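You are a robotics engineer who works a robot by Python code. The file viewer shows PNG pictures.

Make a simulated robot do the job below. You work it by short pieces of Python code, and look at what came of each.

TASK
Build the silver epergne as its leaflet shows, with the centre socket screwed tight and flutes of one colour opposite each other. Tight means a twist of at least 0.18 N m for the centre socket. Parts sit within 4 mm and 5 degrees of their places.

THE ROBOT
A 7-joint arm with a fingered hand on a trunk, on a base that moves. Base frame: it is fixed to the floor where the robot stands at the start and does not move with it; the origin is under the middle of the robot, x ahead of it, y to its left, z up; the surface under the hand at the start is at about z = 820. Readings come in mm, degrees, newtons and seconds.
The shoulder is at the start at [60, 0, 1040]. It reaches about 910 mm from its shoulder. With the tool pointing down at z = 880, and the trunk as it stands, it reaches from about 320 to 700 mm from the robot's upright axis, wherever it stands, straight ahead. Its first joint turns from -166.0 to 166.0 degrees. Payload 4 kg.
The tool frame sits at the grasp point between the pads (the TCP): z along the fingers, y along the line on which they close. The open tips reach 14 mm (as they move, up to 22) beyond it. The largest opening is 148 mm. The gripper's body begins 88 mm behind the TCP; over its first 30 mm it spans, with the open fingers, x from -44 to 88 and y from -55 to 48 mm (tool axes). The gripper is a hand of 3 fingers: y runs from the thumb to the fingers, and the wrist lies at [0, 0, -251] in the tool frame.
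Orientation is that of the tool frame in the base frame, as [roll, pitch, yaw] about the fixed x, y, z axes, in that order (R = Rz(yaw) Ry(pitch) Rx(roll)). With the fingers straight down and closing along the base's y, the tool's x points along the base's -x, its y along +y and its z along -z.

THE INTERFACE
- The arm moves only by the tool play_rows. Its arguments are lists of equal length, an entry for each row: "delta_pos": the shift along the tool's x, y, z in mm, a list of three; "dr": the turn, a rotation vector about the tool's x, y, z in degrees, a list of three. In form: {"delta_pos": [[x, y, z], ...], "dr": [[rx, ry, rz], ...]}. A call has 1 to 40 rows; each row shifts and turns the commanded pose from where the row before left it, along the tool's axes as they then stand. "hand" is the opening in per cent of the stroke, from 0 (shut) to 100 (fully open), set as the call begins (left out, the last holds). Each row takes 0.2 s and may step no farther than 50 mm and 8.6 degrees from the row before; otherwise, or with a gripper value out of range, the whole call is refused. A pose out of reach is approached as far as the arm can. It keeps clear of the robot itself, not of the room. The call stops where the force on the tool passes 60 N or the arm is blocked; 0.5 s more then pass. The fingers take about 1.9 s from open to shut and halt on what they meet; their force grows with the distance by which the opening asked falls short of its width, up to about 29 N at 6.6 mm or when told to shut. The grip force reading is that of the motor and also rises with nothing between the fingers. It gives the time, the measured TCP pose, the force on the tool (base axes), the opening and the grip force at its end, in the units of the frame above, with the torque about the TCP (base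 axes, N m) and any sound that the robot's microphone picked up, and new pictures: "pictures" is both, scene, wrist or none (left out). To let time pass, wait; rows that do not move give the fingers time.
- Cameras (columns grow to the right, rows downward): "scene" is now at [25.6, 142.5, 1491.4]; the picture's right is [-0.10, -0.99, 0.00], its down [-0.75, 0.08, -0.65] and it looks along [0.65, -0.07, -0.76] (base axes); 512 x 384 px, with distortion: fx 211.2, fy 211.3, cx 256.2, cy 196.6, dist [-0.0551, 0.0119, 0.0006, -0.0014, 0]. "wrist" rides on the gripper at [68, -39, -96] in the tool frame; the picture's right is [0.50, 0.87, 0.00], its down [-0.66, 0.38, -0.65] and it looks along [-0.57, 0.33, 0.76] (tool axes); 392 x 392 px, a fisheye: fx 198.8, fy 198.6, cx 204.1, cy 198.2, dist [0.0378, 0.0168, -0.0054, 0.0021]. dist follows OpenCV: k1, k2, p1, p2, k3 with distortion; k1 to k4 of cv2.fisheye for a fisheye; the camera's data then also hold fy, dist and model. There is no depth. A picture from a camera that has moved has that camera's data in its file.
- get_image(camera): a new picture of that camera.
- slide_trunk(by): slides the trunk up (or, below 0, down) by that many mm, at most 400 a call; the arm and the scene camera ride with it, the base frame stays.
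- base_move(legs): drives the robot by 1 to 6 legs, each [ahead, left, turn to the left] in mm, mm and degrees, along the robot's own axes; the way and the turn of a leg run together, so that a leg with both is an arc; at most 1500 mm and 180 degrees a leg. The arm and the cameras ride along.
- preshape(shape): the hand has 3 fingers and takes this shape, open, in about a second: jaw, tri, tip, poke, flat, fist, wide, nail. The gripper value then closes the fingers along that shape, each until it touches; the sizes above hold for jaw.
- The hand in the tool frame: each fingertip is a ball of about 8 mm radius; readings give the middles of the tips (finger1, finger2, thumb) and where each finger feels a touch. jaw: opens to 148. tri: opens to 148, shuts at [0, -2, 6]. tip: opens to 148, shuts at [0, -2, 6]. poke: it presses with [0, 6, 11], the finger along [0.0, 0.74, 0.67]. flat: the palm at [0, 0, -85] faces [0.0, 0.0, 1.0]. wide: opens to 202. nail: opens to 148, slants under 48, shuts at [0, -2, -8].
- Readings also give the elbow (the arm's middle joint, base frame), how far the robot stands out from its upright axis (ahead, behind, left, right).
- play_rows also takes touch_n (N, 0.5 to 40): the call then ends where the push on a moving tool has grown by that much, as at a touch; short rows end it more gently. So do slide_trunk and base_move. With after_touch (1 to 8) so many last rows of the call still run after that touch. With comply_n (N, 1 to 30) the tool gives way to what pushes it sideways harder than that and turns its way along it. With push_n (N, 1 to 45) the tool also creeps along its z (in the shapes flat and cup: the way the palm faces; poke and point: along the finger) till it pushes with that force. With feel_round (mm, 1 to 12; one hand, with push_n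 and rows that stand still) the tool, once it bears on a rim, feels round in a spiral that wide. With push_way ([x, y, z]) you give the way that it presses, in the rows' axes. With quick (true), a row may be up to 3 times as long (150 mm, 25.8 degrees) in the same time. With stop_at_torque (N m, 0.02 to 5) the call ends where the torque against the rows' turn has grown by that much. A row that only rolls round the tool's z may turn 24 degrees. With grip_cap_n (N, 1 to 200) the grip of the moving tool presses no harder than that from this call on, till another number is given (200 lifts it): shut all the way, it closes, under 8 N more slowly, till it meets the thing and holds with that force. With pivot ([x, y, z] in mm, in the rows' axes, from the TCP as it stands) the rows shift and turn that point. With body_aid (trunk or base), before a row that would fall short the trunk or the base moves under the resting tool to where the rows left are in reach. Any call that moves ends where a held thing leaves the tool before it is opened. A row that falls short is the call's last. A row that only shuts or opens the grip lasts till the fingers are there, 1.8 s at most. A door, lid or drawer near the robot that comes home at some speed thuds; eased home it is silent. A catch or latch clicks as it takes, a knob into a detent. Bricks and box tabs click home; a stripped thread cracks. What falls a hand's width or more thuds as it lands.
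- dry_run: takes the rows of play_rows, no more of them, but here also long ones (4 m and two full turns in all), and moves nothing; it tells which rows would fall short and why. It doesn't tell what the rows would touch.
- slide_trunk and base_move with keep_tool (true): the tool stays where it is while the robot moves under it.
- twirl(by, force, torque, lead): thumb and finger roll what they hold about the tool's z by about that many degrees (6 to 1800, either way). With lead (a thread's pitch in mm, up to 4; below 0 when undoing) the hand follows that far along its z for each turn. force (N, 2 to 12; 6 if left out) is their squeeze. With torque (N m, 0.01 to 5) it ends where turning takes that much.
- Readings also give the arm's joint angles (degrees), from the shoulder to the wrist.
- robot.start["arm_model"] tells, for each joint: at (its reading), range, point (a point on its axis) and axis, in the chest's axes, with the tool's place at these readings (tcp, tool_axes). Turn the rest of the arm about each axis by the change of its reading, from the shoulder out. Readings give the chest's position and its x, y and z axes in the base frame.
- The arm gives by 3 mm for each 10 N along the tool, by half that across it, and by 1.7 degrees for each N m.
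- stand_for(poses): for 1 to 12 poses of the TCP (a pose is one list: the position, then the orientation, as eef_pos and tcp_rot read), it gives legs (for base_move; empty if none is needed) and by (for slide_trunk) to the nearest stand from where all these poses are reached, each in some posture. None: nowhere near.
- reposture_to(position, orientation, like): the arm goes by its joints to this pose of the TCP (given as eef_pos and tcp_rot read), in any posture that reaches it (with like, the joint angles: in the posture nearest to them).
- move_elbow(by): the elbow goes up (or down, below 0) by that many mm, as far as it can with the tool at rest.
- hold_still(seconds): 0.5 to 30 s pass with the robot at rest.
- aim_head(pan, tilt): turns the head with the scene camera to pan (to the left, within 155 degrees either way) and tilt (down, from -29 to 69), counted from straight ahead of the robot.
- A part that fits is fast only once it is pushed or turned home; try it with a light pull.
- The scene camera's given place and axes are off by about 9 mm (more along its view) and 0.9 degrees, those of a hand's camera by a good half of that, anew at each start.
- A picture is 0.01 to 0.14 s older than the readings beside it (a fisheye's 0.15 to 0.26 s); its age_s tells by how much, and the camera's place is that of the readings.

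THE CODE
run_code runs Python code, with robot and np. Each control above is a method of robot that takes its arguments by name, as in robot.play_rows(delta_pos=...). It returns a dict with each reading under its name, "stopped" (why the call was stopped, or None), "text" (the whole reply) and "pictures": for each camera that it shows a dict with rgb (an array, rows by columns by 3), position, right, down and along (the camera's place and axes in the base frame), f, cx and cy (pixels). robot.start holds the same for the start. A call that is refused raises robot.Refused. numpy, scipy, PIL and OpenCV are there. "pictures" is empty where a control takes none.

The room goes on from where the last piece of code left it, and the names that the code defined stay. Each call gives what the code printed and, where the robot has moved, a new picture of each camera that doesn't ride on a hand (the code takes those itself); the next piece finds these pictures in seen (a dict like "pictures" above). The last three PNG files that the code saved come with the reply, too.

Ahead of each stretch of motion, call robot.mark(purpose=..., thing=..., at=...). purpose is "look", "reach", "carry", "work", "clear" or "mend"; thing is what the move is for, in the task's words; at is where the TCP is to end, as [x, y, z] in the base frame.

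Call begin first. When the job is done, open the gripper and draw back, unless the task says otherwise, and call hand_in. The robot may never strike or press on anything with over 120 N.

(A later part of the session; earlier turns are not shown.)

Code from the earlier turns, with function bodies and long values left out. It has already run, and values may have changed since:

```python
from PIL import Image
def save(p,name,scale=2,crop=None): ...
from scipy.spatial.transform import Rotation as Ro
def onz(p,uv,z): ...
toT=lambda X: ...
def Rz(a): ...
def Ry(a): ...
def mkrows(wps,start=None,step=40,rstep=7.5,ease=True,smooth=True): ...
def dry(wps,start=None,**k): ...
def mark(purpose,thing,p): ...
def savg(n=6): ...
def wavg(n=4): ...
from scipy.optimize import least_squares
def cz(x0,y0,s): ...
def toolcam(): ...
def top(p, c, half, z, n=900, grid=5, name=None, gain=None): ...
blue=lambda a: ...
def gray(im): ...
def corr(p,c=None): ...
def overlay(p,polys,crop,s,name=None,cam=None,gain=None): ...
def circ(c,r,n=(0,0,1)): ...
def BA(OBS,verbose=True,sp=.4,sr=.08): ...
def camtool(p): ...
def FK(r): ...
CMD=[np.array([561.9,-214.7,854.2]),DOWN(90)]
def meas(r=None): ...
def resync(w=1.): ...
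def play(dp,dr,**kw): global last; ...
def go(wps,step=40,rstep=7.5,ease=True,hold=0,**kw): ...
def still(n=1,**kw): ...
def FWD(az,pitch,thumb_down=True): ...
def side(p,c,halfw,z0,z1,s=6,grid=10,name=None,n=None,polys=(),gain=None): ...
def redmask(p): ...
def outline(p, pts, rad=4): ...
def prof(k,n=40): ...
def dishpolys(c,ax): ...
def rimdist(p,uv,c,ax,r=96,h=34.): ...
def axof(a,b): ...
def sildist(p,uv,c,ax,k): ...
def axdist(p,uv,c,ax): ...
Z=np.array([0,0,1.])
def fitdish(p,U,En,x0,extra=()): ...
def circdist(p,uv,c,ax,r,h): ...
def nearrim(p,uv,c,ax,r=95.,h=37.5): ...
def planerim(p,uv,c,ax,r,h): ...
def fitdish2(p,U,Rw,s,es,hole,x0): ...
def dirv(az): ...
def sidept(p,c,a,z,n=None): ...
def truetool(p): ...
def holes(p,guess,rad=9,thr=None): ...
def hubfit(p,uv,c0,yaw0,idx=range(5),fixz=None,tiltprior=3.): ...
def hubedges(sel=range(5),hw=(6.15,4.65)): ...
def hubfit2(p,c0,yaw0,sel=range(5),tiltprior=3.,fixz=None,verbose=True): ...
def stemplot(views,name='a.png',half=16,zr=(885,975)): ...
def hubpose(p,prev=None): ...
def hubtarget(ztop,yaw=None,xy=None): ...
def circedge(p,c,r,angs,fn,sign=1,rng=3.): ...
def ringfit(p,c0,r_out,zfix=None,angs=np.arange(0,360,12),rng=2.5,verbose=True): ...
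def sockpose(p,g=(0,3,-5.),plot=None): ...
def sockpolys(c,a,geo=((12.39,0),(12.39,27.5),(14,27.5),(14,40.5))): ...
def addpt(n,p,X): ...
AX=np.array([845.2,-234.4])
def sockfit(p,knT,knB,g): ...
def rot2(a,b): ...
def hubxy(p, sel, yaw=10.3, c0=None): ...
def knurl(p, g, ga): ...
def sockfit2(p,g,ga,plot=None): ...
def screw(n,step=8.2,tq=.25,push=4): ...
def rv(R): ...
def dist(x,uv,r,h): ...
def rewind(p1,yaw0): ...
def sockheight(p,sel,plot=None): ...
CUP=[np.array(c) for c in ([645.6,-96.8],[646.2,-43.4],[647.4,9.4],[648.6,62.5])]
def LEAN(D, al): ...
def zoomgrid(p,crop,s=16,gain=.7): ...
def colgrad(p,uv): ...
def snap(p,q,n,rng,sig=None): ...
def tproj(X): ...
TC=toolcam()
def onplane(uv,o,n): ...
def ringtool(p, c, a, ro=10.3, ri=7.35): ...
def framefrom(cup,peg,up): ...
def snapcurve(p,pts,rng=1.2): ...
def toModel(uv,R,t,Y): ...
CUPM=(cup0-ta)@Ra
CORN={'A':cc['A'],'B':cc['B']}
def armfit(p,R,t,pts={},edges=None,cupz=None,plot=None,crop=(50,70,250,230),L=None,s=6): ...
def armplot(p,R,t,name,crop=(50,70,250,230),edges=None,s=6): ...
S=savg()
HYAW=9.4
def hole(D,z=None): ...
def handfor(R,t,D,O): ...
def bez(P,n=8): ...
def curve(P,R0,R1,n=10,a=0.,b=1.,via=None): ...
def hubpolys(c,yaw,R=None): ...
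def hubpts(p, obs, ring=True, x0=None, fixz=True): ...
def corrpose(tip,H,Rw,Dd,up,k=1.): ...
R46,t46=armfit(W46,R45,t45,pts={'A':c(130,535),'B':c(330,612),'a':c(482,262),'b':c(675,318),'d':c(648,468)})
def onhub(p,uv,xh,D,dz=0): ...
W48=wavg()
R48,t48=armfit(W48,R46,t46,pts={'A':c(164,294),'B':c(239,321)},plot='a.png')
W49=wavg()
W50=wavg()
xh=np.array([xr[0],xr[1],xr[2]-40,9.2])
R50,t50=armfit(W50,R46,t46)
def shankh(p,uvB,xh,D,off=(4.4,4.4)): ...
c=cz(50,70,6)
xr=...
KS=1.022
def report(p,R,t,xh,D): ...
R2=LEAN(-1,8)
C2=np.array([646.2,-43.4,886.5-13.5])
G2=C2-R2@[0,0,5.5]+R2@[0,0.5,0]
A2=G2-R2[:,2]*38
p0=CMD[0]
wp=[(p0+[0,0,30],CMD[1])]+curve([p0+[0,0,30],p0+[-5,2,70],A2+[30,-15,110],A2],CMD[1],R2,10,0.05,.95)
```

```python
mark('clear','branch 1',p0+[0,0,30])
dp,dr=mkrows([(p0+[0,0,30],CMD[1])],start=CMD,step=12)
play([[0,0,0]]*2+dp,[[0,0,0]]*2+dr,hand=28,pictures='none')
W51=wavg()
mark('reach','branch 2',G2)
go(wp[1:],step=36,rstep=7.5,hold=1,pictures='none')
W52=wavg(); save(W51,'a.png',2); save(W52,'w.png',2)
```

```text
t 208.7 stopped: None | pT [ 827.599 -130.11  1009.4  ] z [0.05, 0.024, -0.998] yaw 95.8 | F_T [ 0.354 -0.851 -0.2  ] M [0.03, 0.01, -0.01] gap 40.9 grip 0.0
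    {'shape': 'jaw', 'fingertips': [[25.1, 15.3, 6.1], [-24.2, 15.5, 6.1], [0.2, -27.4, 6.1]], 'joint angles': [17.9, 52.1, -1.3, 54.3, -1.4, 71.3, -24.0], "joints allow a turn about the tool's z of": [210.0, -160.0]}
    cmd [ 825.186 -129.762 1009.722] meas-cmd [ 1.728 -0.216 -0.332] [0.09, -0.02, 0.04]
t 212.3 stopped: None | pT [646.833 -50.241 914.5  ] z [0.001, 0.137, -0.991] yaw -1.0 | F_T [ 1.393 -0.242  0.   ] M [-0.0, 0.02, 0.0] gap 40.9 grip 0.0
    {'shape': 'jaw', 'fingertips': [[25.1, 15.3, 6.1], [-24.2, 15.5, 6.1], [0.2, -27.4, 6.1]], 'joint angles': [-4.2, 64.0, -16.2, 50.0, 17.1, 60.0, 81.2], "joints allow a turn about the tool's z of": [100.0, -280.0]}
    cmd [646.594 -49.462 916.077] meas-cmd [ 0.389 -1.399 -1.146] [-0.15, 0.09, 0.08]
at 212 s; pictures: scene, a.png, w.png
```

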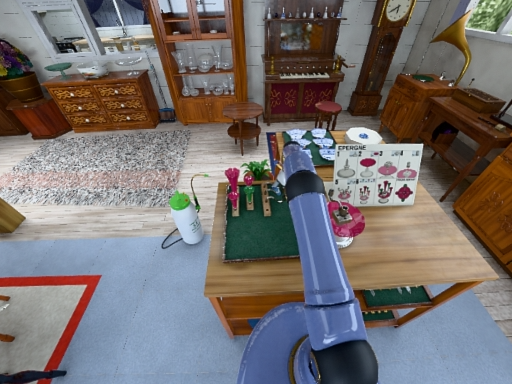

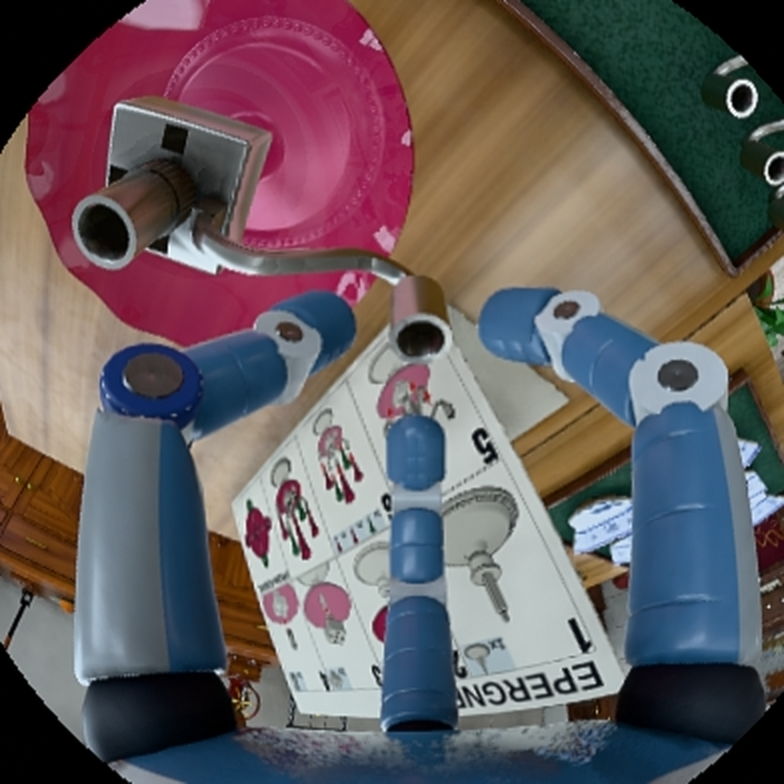

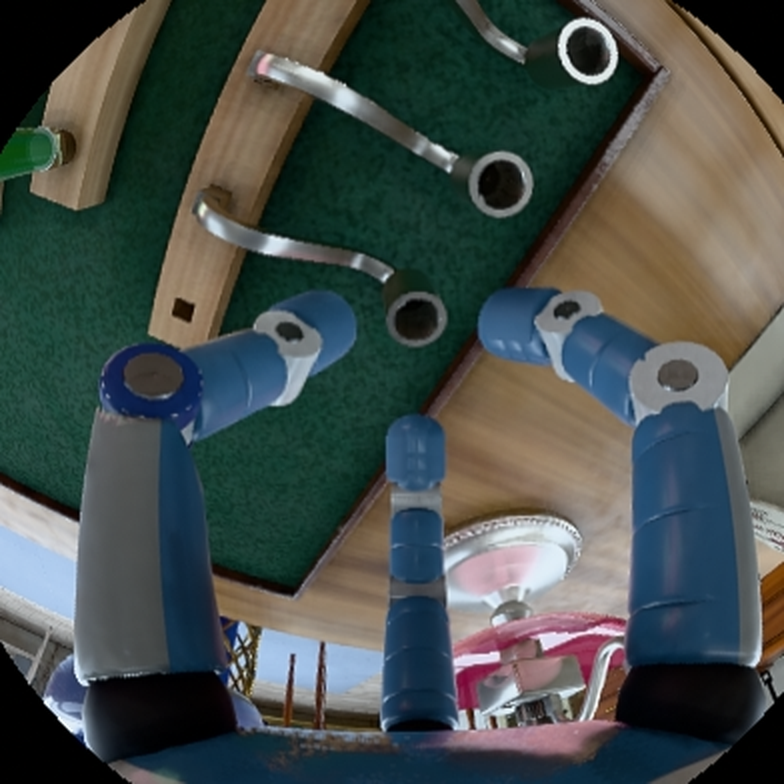

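```python
def cupat(p,uv,z,name=None):
    P,Rt=truetool(p); c0=Rt.T@(toT(onz(corr(p),np.array(uv,float),z))-P)
    c=ringtool(p,c0,Rt.T@Z,10.5,7.5); w=P+Rt@c
    wz=toT(corr(p)['position']); wz=wz+(w-wz)*(z-wz[2])/(w[2]-wz[2])
    print('cup tool',c,'world',w,'at given z',wz,'tool-frame at given z',Rt.T@(wz-P))
    if name: q=tproj(c); overlay(p,[(circ(c,r_,Rt.T@Z),'yellow') for r_ in(10.5,7.5)],tuple(int(x) for x in (q[0]-30,q[1]-30,q[0]+30,q[1]+30)),10,name,cam=TC)
    return c,w,wz
xr=ringfit(W51,[*AX,992.5],12.5)
c,w1,_=cupat(W51,(422/2,341/2),986,'a.png'); print('rel. to socket',w1-xr[:3],np.hypot(*(w1-xr[:3])[:2]),np.degrees(np.arctan2(*(w1-xr[:3])[1::-1])))
c2,w2,wz2=cupat(W52,(416/2,318/2),886.5,'b.png')
print(cupat(W52,(500/2,184/2),886.5)); print(cupat(W52,(588/2,50/2),886.5)); print(truetool(W52)[0],meas()[0],CMD[0])
```

```text
ring [845.34, -235.26, 994.47, 12.5] 0.07
cup tool [ 1.271  2.172 20.473] world [ 827.677 -128.588  989.795] at given z [ 829.852 -126.903  986.   ] tool-frame at given z [-0.848  3.558 24.418]
rel. to socket [-17.661 106.674  -4.675] 108.12634684981546 99.4005962622985
cup tool [ 2.914 -0.034 29.291] world [647.581 -45.267 886.51 ] at given z [647.584 -45.27  886.5  ] tool-frame at given z [ 2.91  -0.031 29.301]
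cup tool [55.476 -0.173 36.216] world [648.195   7.745 886.869] at given z [648.302   7.779 886.5  ] tool-frame at given z [55.461 -0.066 36.586]
(array([55.476, -0.173, 36.216]), array([648.195,   7.745, 886.869]), array([648.302,   7.779, 886.5  ]))
cup tool [107.492  -0.425  42.606] world [648.687  60.144 887.682] at given z [649.038  60.749 886.5  ] tool-frame at given z [107.934  -0.082  43.861]
(array([107.492,  -0.425,  42.606]), array([648.687,  60.144, 887.682]), array([649.038,  60.749, 886.5  ]))
[647.52  -52.175 915.124] [646.983 -50.861 914.931] [646.594 -49.462 916.077]
at 212 s; pictures: a.png, b.png
```

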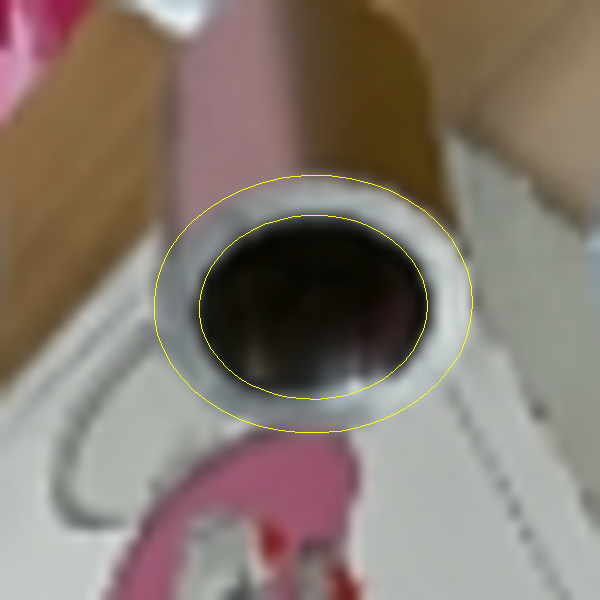

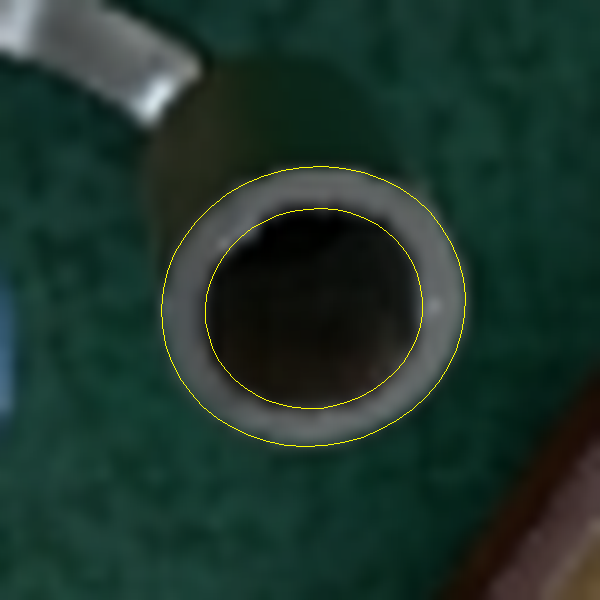

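```python
def grippoint(c,Rt,depth=13.5,tgt=(-0.7,0.7,5.5)):
    ax=Rt.T@(Ry(2.3)@-Z); return c+ax*depth-np.array(tgt)
dlt=grippoint(c2,CMD[1]); print(dlt, Ry(2.3)@Z)
G2=CMD[0]+CMD[1]@dlt
go([(CMD[0]+CMD[1]@[dlt[0],dlt[1],12],None),(G2,None)],step=10,touch_n=5,pictures='none')
W53=wavg(); P,Rt=truetool(W53)
c=ringtool(W53,c2-dlt,Rt.T@Z,10.5,7.5); print(c,c2-dlt,grippoint(c,CMD[1])); save(W53,'w.png',2)
```

```text
[ 1.728 -1.276 37.148] [0.04  0.    0.999]
t 214.1 stopped: None | pT [645.867 -43.829 879.5  ] z [0.002, 0.134, -0.991] yaw -0.7 | F_T [ 0.159 -0.157 -0.2  ] M [0.02, 0.0, 0.0] gap 40.9 grip 0.0
    {'shape': 'jaw', 'fingertips': [[25.1, 15.3, 6.1], [-24.2, 15.5, 6.1], [0.2, -27.4, 6.1]], 'joint angles': [-3.7, 69.1, -15.8, 46.2, 17.4, 58.5, 81.6], "joints allow a turn about the tool's z of": [100.0, -280.0]}
    cmd [645.438 -42.56  879.531] meas-cmd [ 0.624 -1.249 -0.342] [-0.22, 0.01, 0.26]
[ 1.002  2.255 -6.77 ] [ 1.187  1.242 -7.857] [-0.184  1.014  1.087]
at 214 s; pictures: scene, w.png
```

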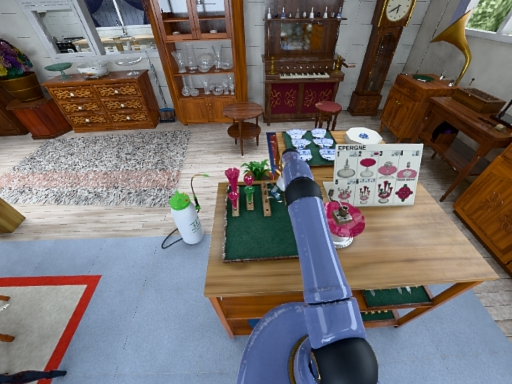

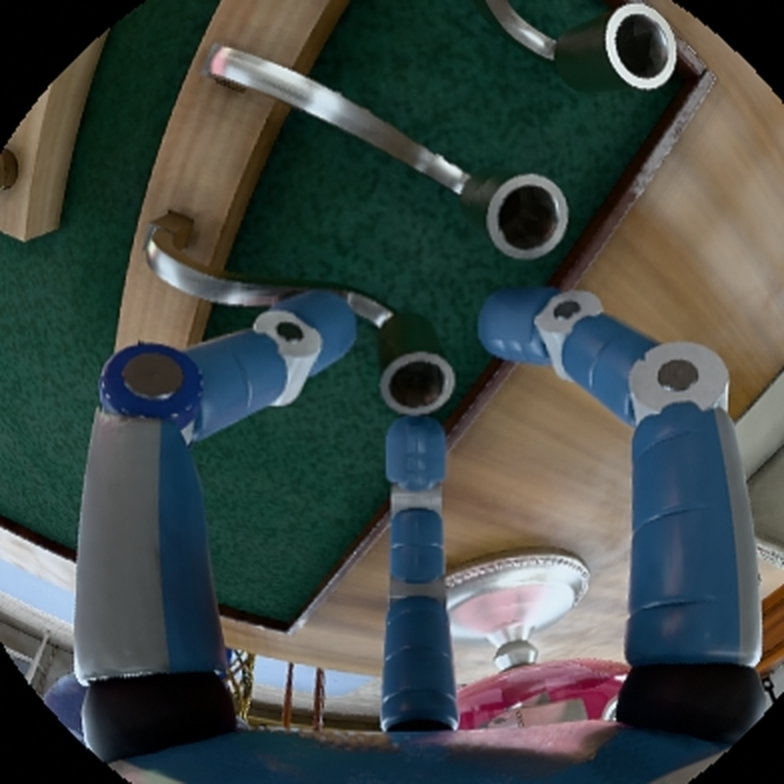

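```python
play([[0,.7,.8]]+[[0,0,0]]*7,[[0,0,0]]*8,hand=0,grip_cap_n=20,pictures='none')
W54=wavg(); save(W54,'w.png',2); P,Rt=truetool(W54)
Rg=Rt.T@Rz(-.5)@Ry(2.3); cc=ringtool(W54,np.array([1,1.5,-7.5]),Rg[:,2]); tg=cc-Rg@CUPM
R54,t54=armfit(W54,Rg,tg,plot='a.png'); print(Ro.from_matrix(Rt@R54).as_rotvec(degrees=True))
```

```text
t 215.8 stopped: None | pT [646.53  -43.729 877.6  ] z [0.0, 0.137, -0.991] yaw -0.8 | F_T [-1.172  0.276  0.   ] M [-0.03, 0.02, -0.03] gap 19.3 grip 13.7
    {'mean force': [-0.67, -0.28, 0.04], 'shape': 'jaw', 'fingertips': [[11.5, 6.2, 5.3], [-14.8, 8.4, 5.1], [0.3, -16.9, 5.1]], 'touch': [[7.2, 3.4, 4.1], [-9.1, 5.8, 5.1], [-1.6, -12.8, 5.6]], 'joint angles': [-3.7, 69.2, -15.8, 46.2, 17.5, 58.4, 81.6], "joints allow a turn about the tool's z of": [100.0, -280.0]}
    cmd [646.14  -42.461 878.739] meas-cmd [ 0.04  -1.331 -1.009] [-0.11, 0.09, 0.2]
cup [  1.875  -1.032 -10.65 ] peg [ -3.446 -86.702  24.252] pts res [] rms 0.49
[ 0.671  1.874 -0.446]
at 216 s; pictures: scene, w.png, a.png
```

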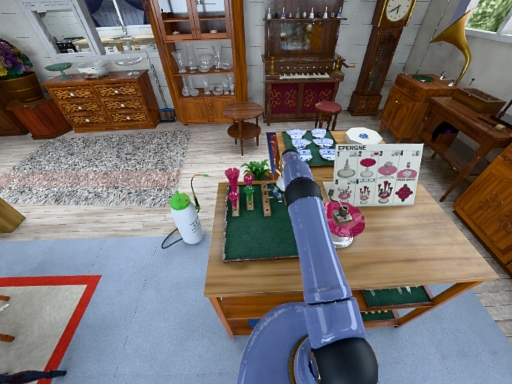

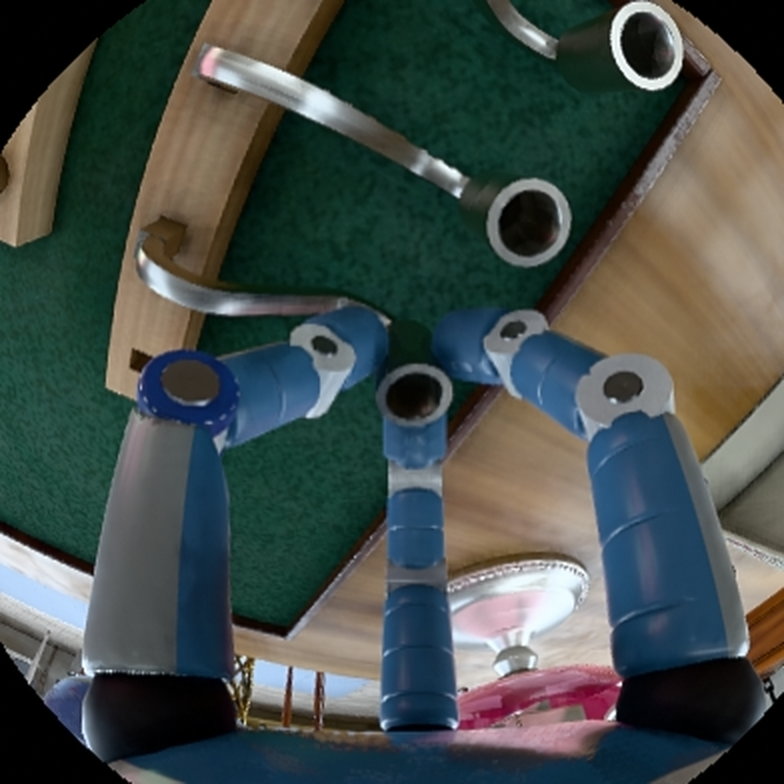

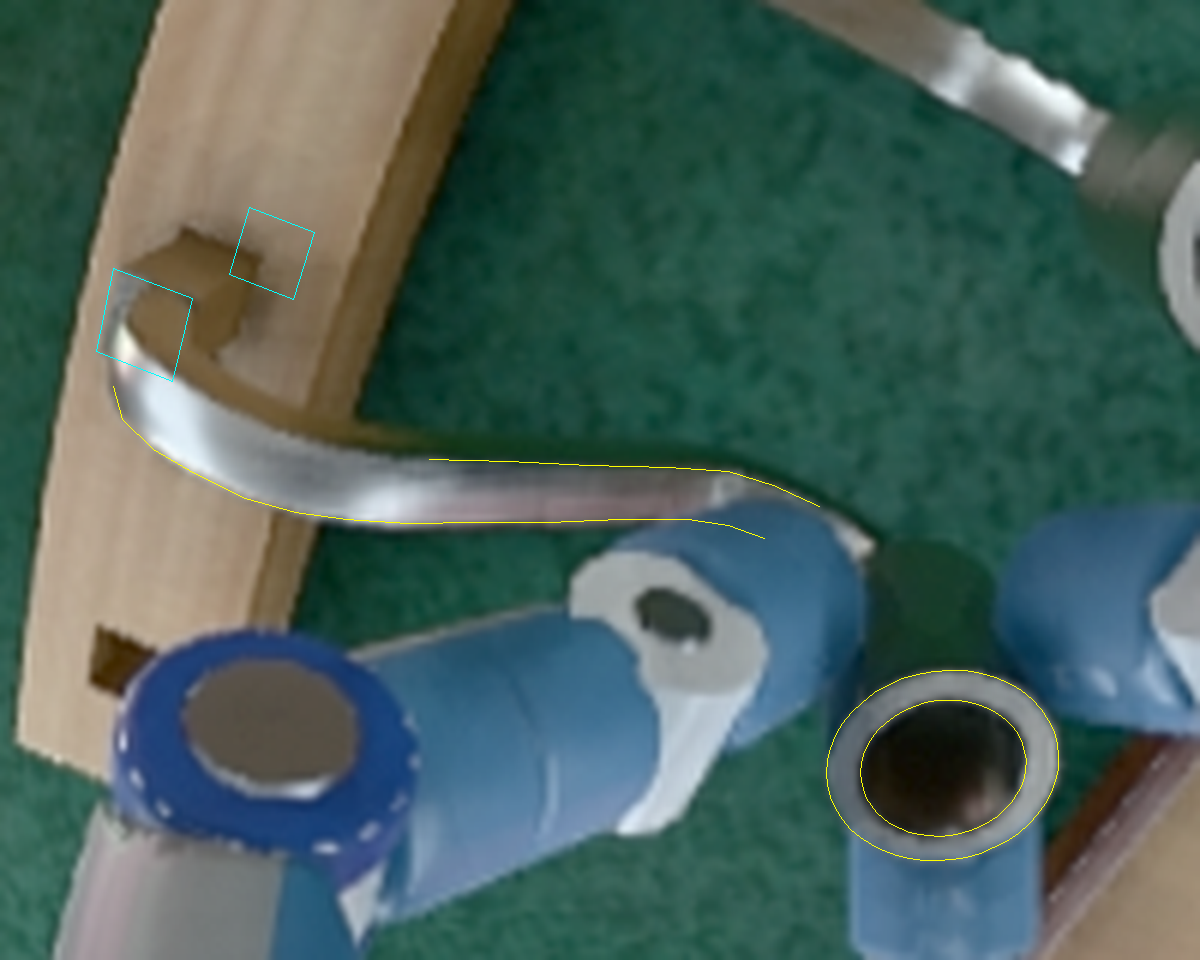

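```python
mark('carry','branch 2 to the left hole of the hub',np.r_[np.array(AX)+108*dirv(189.4),982])
dp,dr=mkrows([(CMD[0]+[0,0,32],None)],start=CMD,step=5)
play([[0,0,0]]*2+dp,[[0,0,0]]*2+dr,touch_n=6,pictures='none')
W55=wavg(); armplot(W55,R54,t54,'a.png'); overlay(W55,[],(55,85,115,145),16,'b.png',gain=.6)
```

```text
t 217.8 stopped: stopped in row 7: the force on the tool changed by as much as was asked; the commanded pose now lies on the row's line, as far along as the tool got | pT [646.119 -43.701 889.6  ] z [0.004, 0.139, -0.99] yaw -1.1 | F_T [ 1.003  1.146 -1.   ] M [0.02, -0.1, -0.09] gap 18.3 grip 19.9
    {'shape': 'jaw', 'fingertips': [[11.9, 5.4, 4.2], [-13.8, 7.6, 5.1], [0.3, -16.9, 5.1]], 'touch': [[6.4, 3.3, 3.5], [-10.5, 5.2, 6.2], [-1.9, -11.9, 5.1]], 'joint angles': [-3.8, 68.2, -16.0, 46.2, 17.2, 59.4, 81.9], "joints allow a turn about the tool's z of": [100.0, -280.0], 'stopped in row 7': "the force on the tool changed by as much as was asked; the commanded pose now lies on the row's line, as far along as the tool got"}
    cmd [646.14  -42.461 910.739] meas-cmd [  0.39   -1.262 -21.427] [-0.07, -0.1, -0.05]
    resynced
at 218 s; pictures: scene, a.png, b.png
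```

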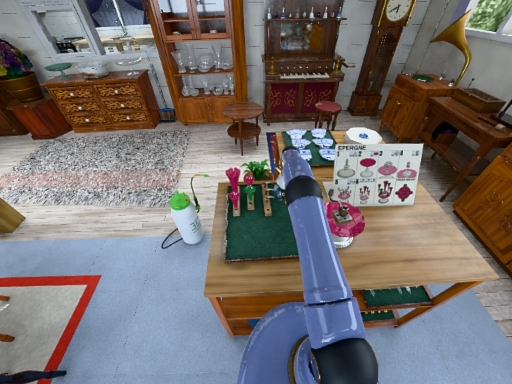

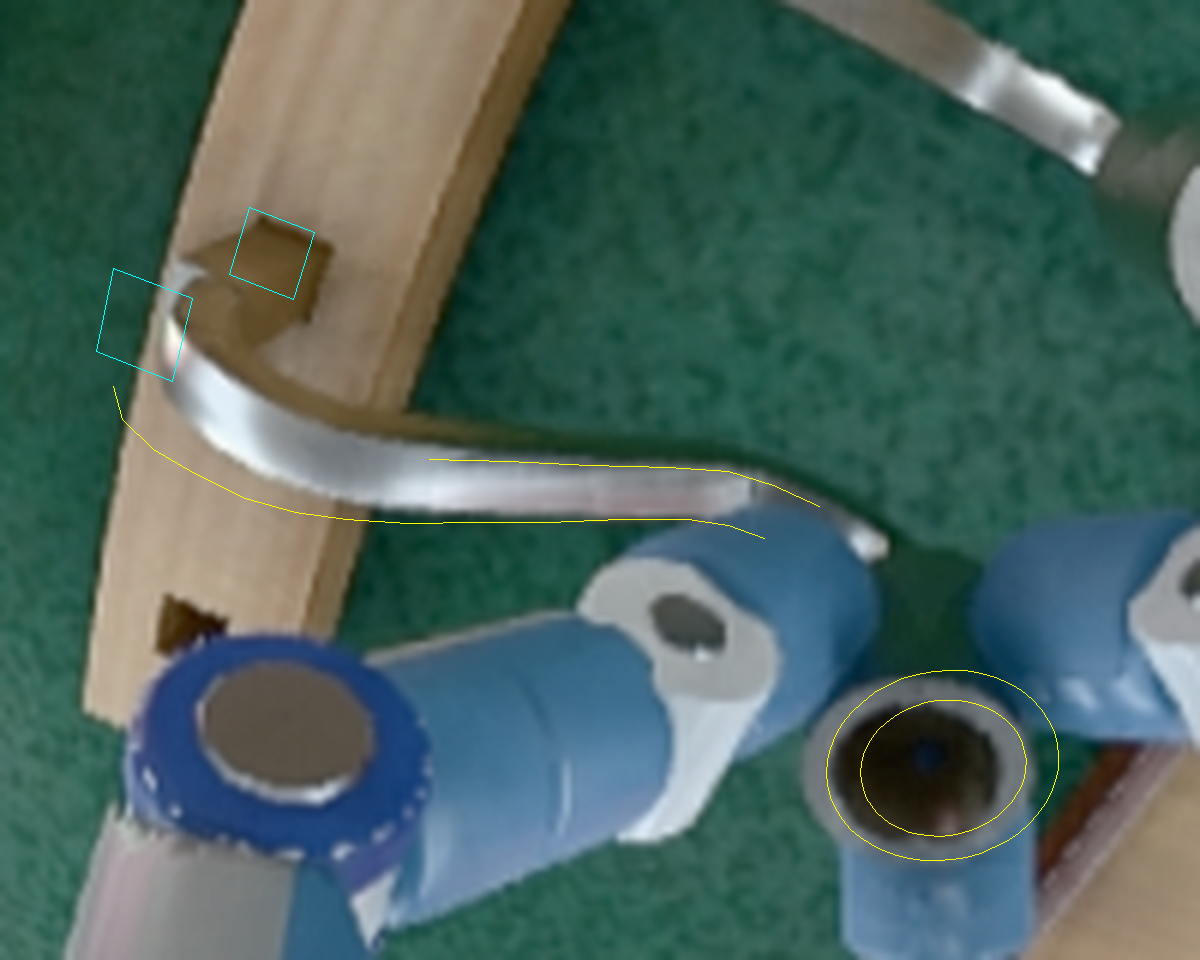

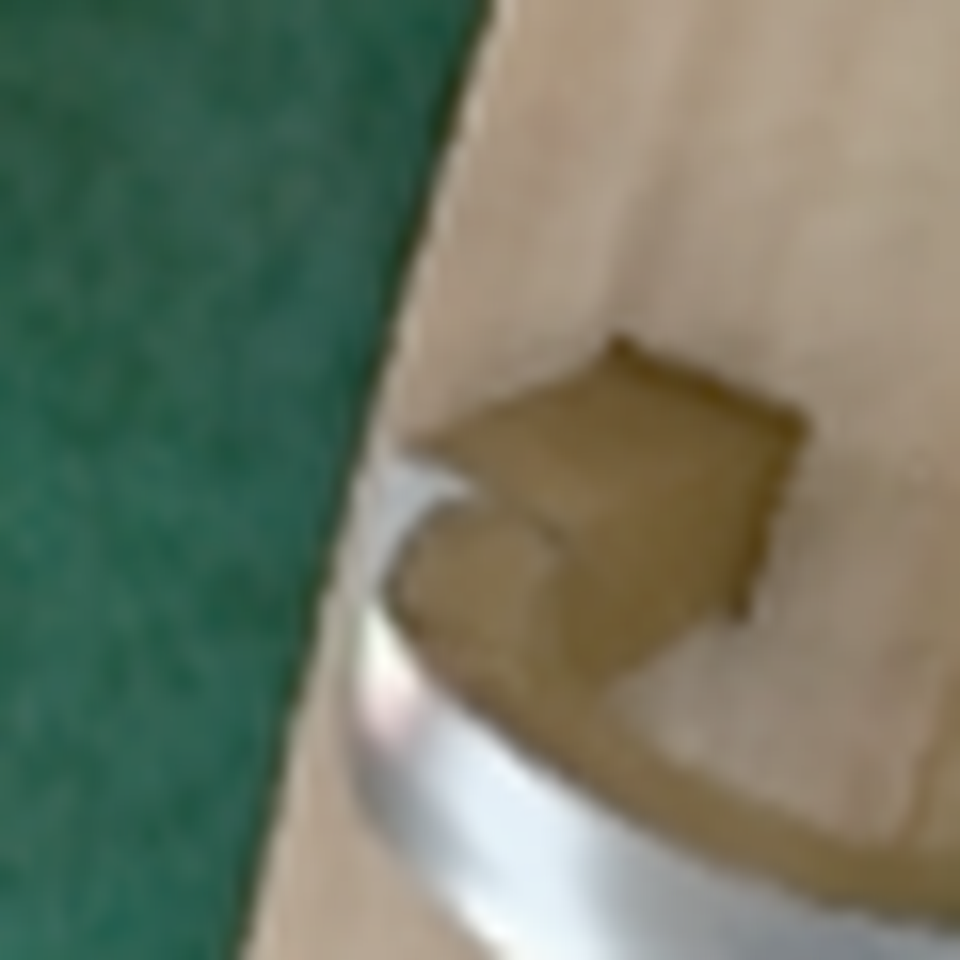

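```python
c=cz(55,85,16)
dR=Ro.from_rotvec([-6,0,0],degrees=True).as_matrix(); cc=ringtool(W55,t54+R54@CUPM+[-1,-1.5,0],(dR@R54)[:,2]); Rg=dR@R54; tg=cc-Rg@CUPM
R55,t55=armfit(W55,Rg,tg,pts={'A':c(378,437),'B':c(572,522)},plot='a.png'); P,Rt=truetool(W55); print(Ro.from_matrix(Rt@R55).as_rotvec(degrees=True))
cam=TC['position']
print('origin',P+Rt@(cam+KS*(t55-cam)))
P4,Rt4=truetool(W54); print('origin before',P4+Rt4@(cam+KS*(t54-cam)))
print('hole',toT(onz(corr(W55),np.array([c(618,340),c(812,420),c(748,622)]),852)))
c_=cz(50,70,6); print('hole before',toT(onz(corr(W54),np.array([c_(185,228),c_(262,256),c_(240,335)]),852)))
```

```text
cup [  0.196  -2.912 -10.879] peg [ -4.603 -83.758  34.142] pts res [[0.5, 0.1], [-0.2, 0.3]] rms 0.5
[ 3.464 -5.278 -0.157]
origin [562.922 -43.987 851.789]
origin before [559.815 -45.671 850.151]
hole [[559.619 -37.779 852.   ]
 [569.272 -37.904 852.   ]
 [569.246 -47.532 852.   ]]
hole before [[555.867 -39.816 852.   ]
 [565.439 -39.591 852.   ]
 [565.444 -48.852 852.   ]]
at 218 s; pictures: a.png
```

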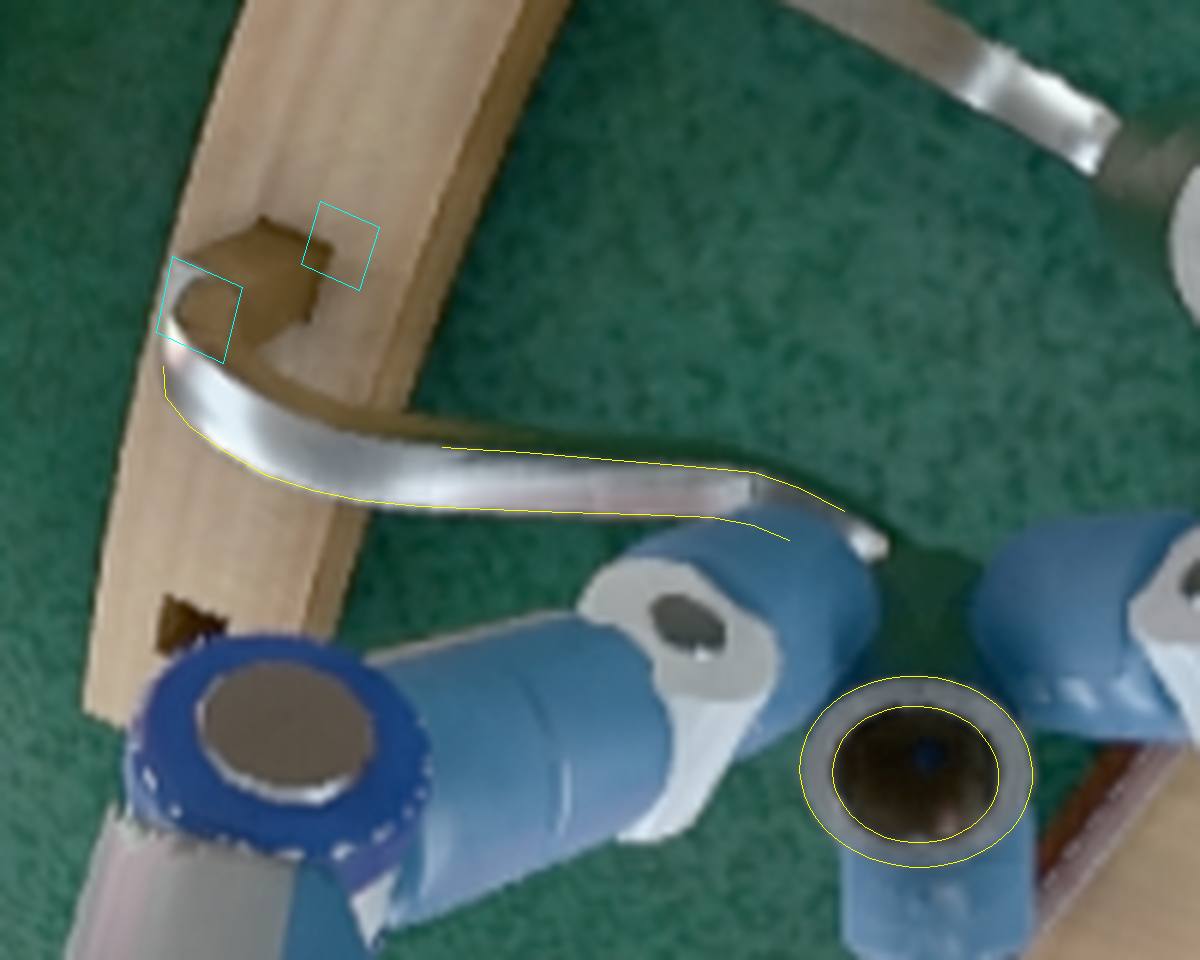

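```python
S55=savg()
a=np.array(top(S,[530,-110],260,836,n=700,grid=0)); b=np.array(top(S55,[530,-110],260,836,n=700,grid=0))
Image.fromarray(np.concatenate([a,b],1)).save('a.png')
ga,gb=a.mean(2),b.mean(2)
Image.fromarray(np.clip(np.stack([ga,gb,gb],2)*1.5,0,255).astype(np.uint8)).save('b.png')
print(cupat(W54,(528/2,222/2),886.5)[1]); save(W55,'w.png',2)
```

```text
cup tool [53.303 -0.049 -1.206] world [648.608   6.48  885.676] at given z [648.27    6.442 886.5  ] tool-frame at given z [53.371 -0.387 -2.028]
[648.608   6.48  885.676]
at 218 s; pictures: a.png, b.png, w.png
```

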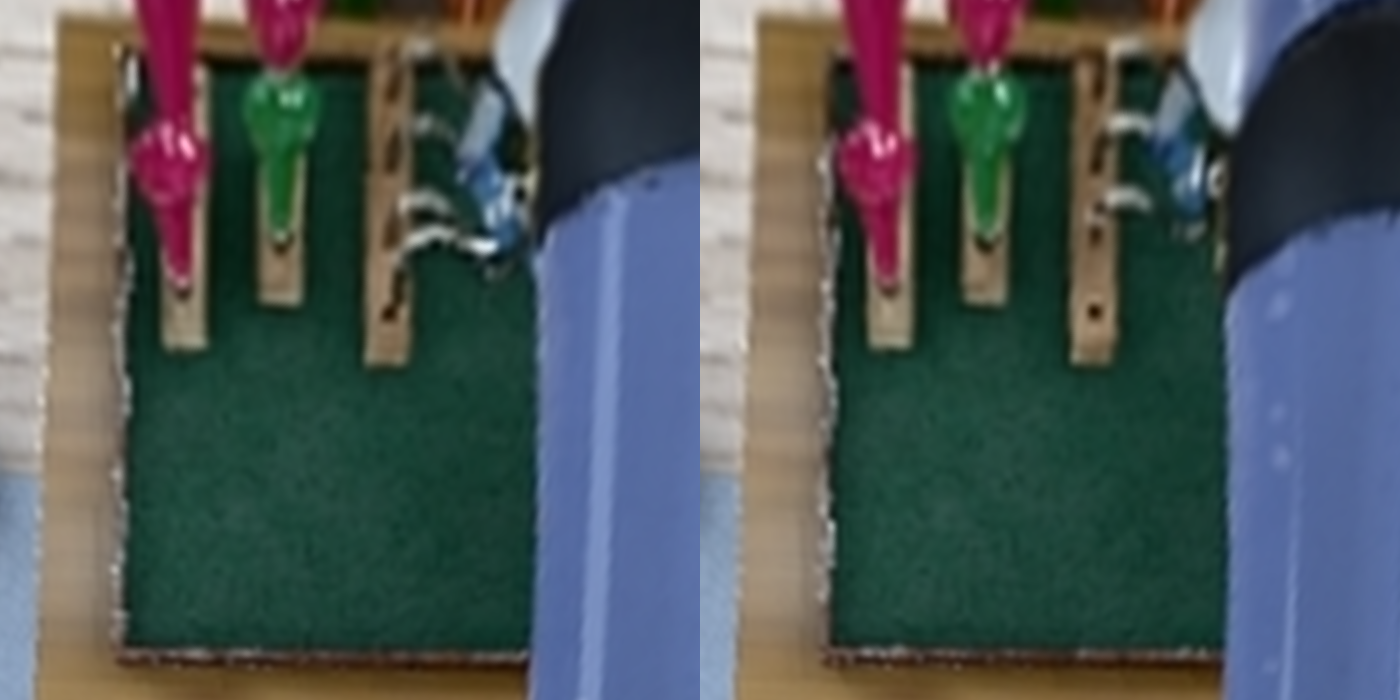

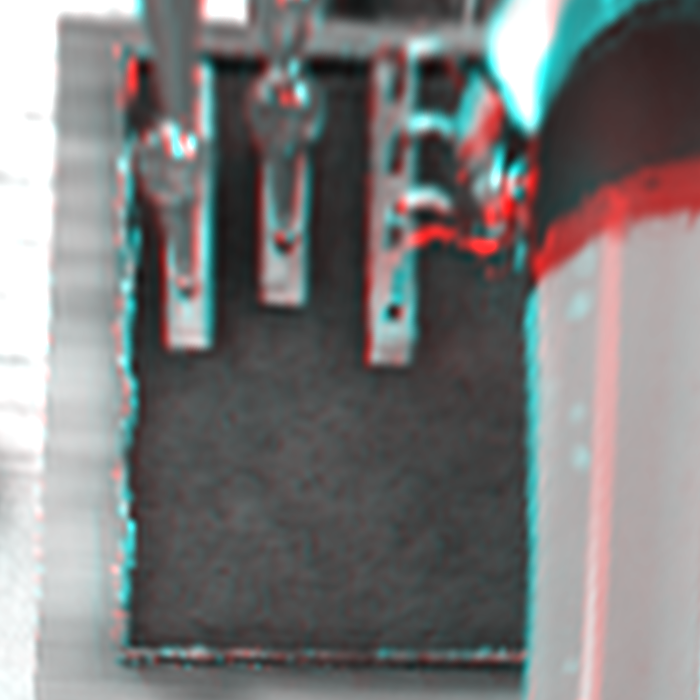

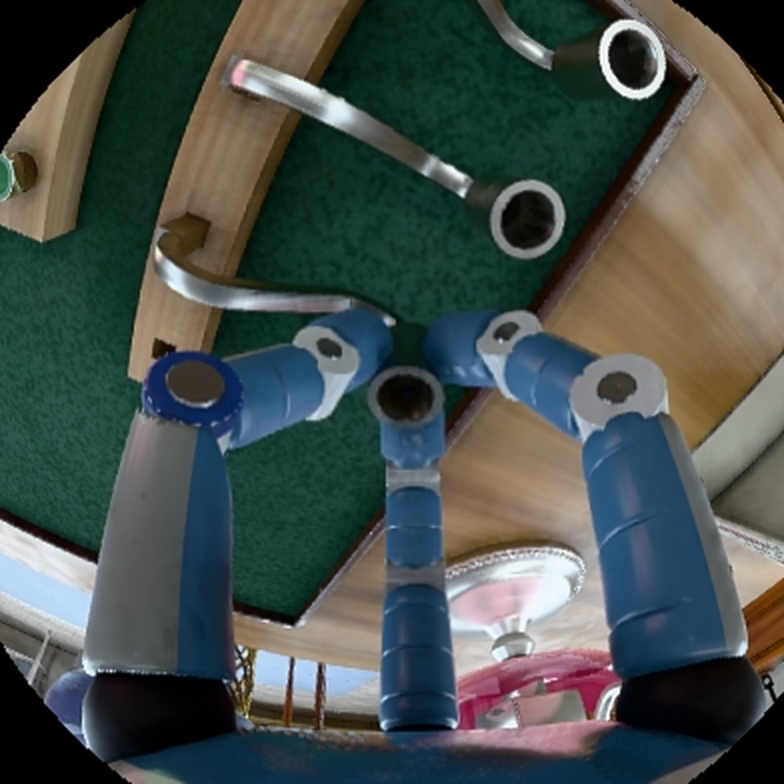

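```python
mark('mend','free the wedged branch 2 from the rack',CMD[0]+[4,2,15])
def turned(rvec,piv,lift,yaw=0,base=None):
    p,R=base or CMD; dR=Ro.from_rotvec(rvec,degrees=True).as_matrix(); return piv+dR@(p-piv)+[0,0,lift],Rz(yaw)@dR@R
piv=CMD[0]+(np.array([564.4,-42.7,845])-P)
wp=[turned([-1.5,3,0],piv,1.5,-1.8),turned([-2.5,5,0],piv,8,-3)]
for p_,R_ in wp: print(p_-CMD[0],R_[:,2])
d=dry(wp+[(wp[-1][0]+[0,0,25],None)],start=CMD)
if 'every row' in d['text']:
    go(wp,step=3,rstep=1.5,ease=False,hold=3,touch_n=5,pictures='none')
    W56=wavg(); armplot(W56,R55,t55,'a.png'); overlay(W56,[],(55,85,115,145),16,'b.png',gain=.6)
```

```text
[ 2.21   1.105 -2.884] [-0.044  0.113 -0.993]
[3.554 1.777 0.616] [-0.077  0.099 -0.992]
2 rows: every row is in reach
fingertips at the last pose, as now bent (base frame): [[633.0, 174.0, 911.0], [641.0, 150.0, 908.0], [614.0, 158.0, 912.0]]
t 219.9 stopped: None | pT [649.861 -40.921 890.9  ] z [-0.076, 0.105, -0.992] yaw -3.7 | F_T [ 0.095 -0.031 -0.8  ] M [-0.03, -0.06, 0.0] gap 17.6 grip 13.9
    {'mean force': [0.82, 0.31, -0.41], 'shape': 'jaw', 'fingertips': [[10.3, 5.9, 5.4], [-13.4, 8.1, 5.0], [0.6, -16.3, 5.2]], 'touch': [[7.0, 4.4, 4.9], [-9.3, 5.3, 6.6], [-1.2, -10.5, 5.9]], 'joint angles': [0.0, 71.8, -13.9, 38.0, 19.8, 66.2, 82.9], "joints allow a turn about the tool's z of": [90.0, -270.0]}
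    cmd [650.084 -41.946 889.927] meas-cmd [-0.003  0.668  0.659] [0.31, -0.04, 0.43]
at 220 s; pictures: scene, a.png, b.png
```

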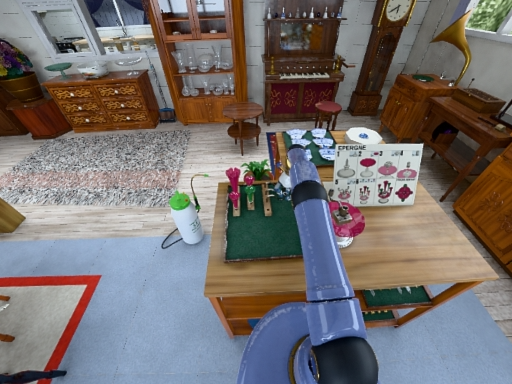

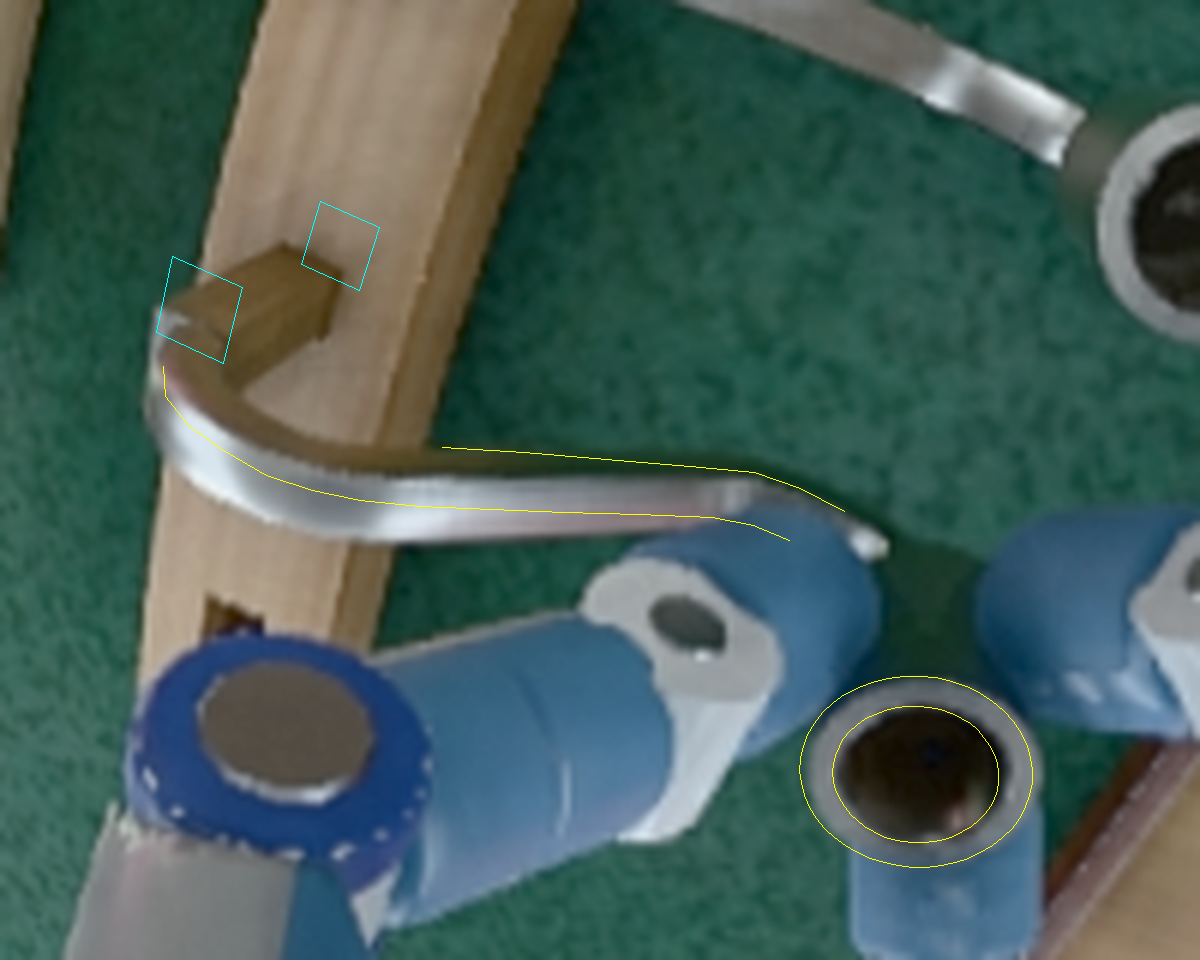

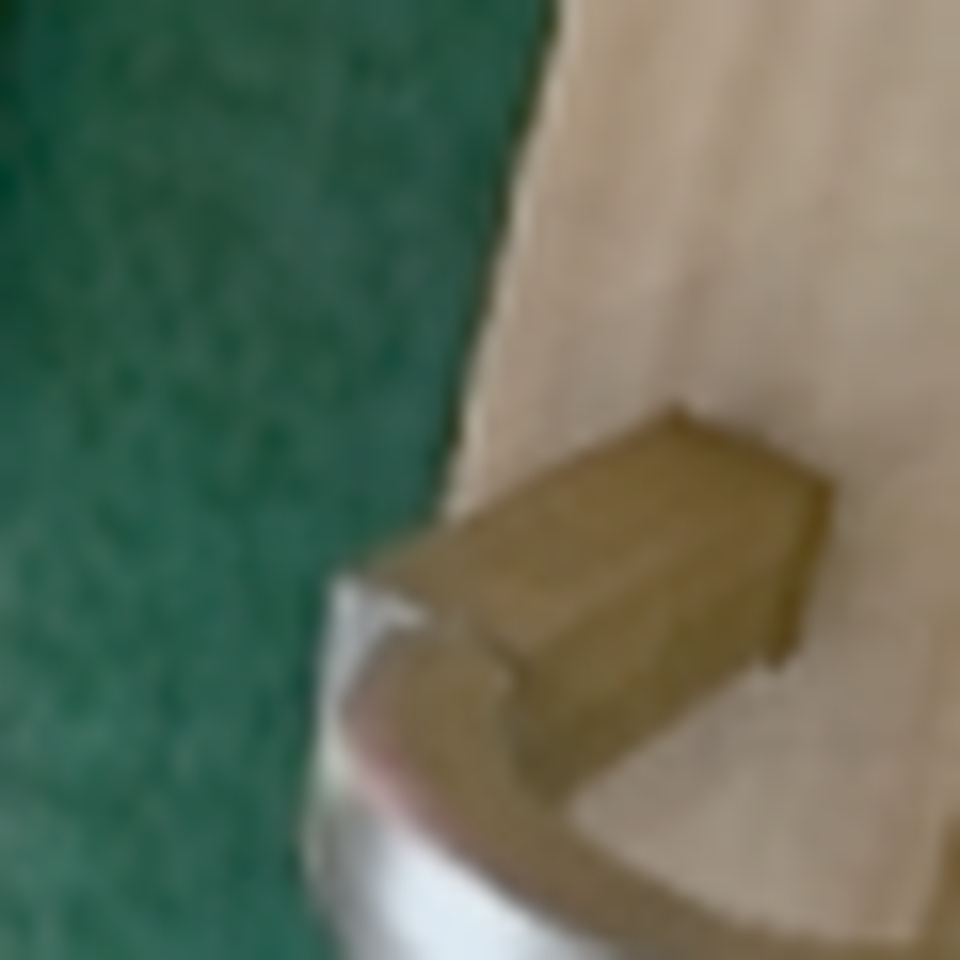

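```python
c=cz(55,85,16)
def shiftfit(p,R,t,A,B,plot='a.png',extra={}):
    # start: turn about the cup so that the shank's top corners fall on the picked pixels
    cup=t+R@CUPM
    def f(x):
        R_=Ro.from_rotvec(x,degrees=True).as_matrix()@R; t_=cup-R_@CUPM
        return np.r_[tproj(t_+R_@CORN['A'])-A,tproj(t_+R_@CORN['B'])-B,x*.1]
    x=least_squares(f,np.zeros(3)).x; R_=Ro.from_rotvec(x,degrees=True).as_matrix()@R
    cup=ringtool(p,cup,R_[:,2]); x=least_squares(f,x).x; R_=Ro.from_rotvec(x,degrees=True).as_matrix()@R
    return armfit(p,R_,cup-R_@CUPM,pts={'A':A,'B':B,**extra},plot=plot)
R56,t56=shiftfit(W56,R55,t55,c(335,570),c(522,660)); P,Rt=truetool(W56); print(Ro.from_matrix(Rt@R56).as_rotvec(degrees=True),'origin',P+Rt@(cam+KS*(t56-cam)))
```

```text
cup [  0.433  -2.175 -10.775] peg [ -9.107 -83.773  32.081] pts res [[-0.0, 0.0], [0.1, -0.9]] rms 0.6
[1.892 0.971 0.52 ] origin [563.365 -43.299 863.074]
at 220 s; pictures: a.png
```

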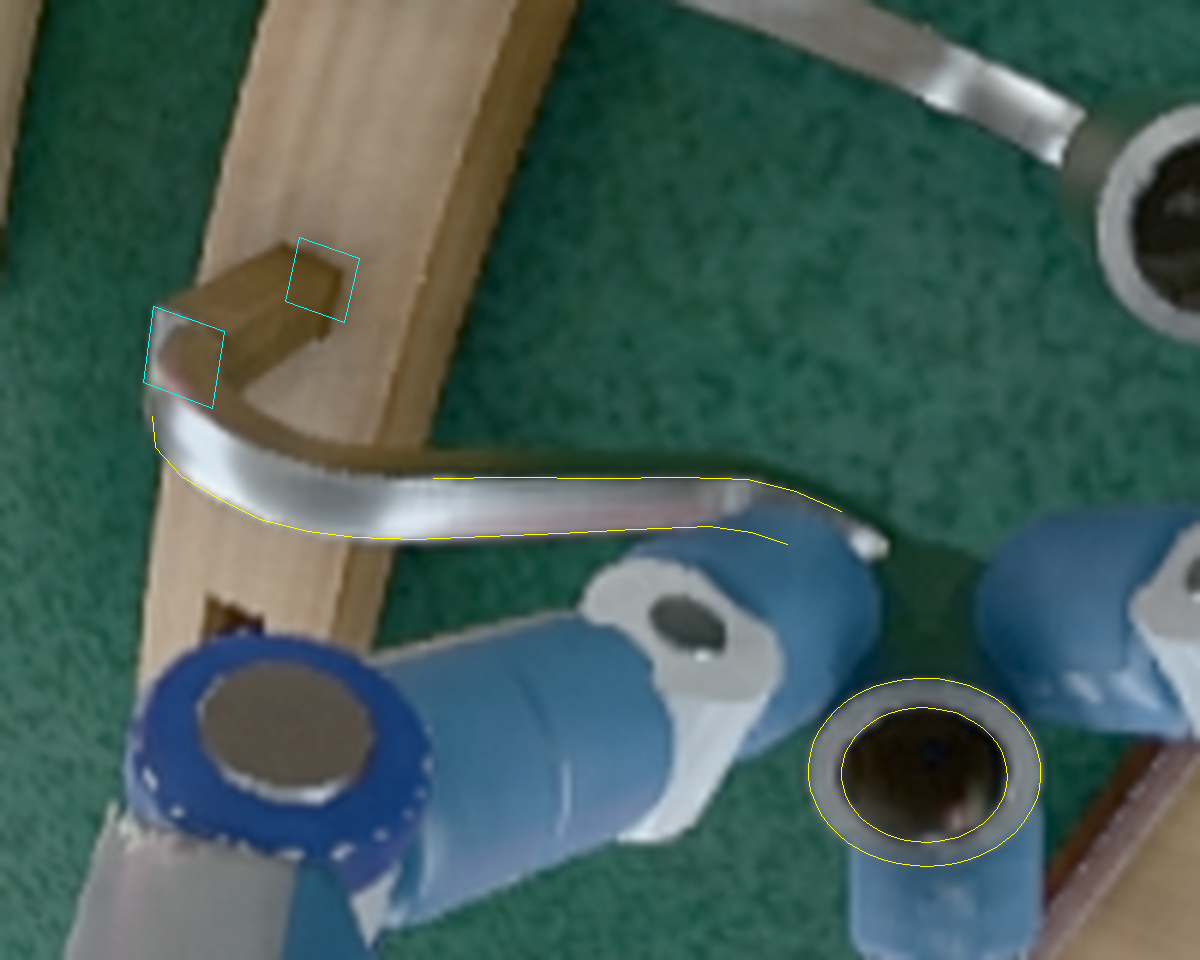

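```python
mark('carry','branch 2 to the left hole of the hub',np.r_[np.array(AX)+108*dirv(189.4),982])
go([(CMD[0]+[1,1,4],None),(CMD[0]+[1.5,1.5,26],None)],step=4.5,ease=False,touch_n=5,hand=0,pictures='none')
W57=wavg(); armplot(W57,R56,t56,'a.png'); overlay(W57,[],(60,95,120,155),16,'b.png',gain=.6)
```

```text
t 221.6 stopped: None | pT [651.716 -39.421 915.7  ] z [-0.076, 0.105, -0.992] yaw -3.7 | F_T [ 0.159 -0.157 -0.8  ] M [0.01, -0.04, -0.01] gap 18.3 grip 20.0
    {'shape': 'jaw', 'fingertips': [[10.3, 5.9, 5.4], [-13.4, 8.1, 5.0], [0.3, -14.1, 4.8]], 'touch': [[6.2, 5.1, 3.6], [-9.9, 5.2, 5.8], [-2.0, -11.5, 5.3]], 'joint angles': [0.3, 70.3, -14.1, 36.6, 19.5, 69.0, 83.3], "joints allow a turn about the tool's z of": [90.0, -270.0]}
    cmd [651.584 -40.446 915.927] meas-cmd [ 0.658  0.522 -0.633] [0.33, -0.05, 0.38]
at 222 s; pictures: scene, a.png, b.png
```

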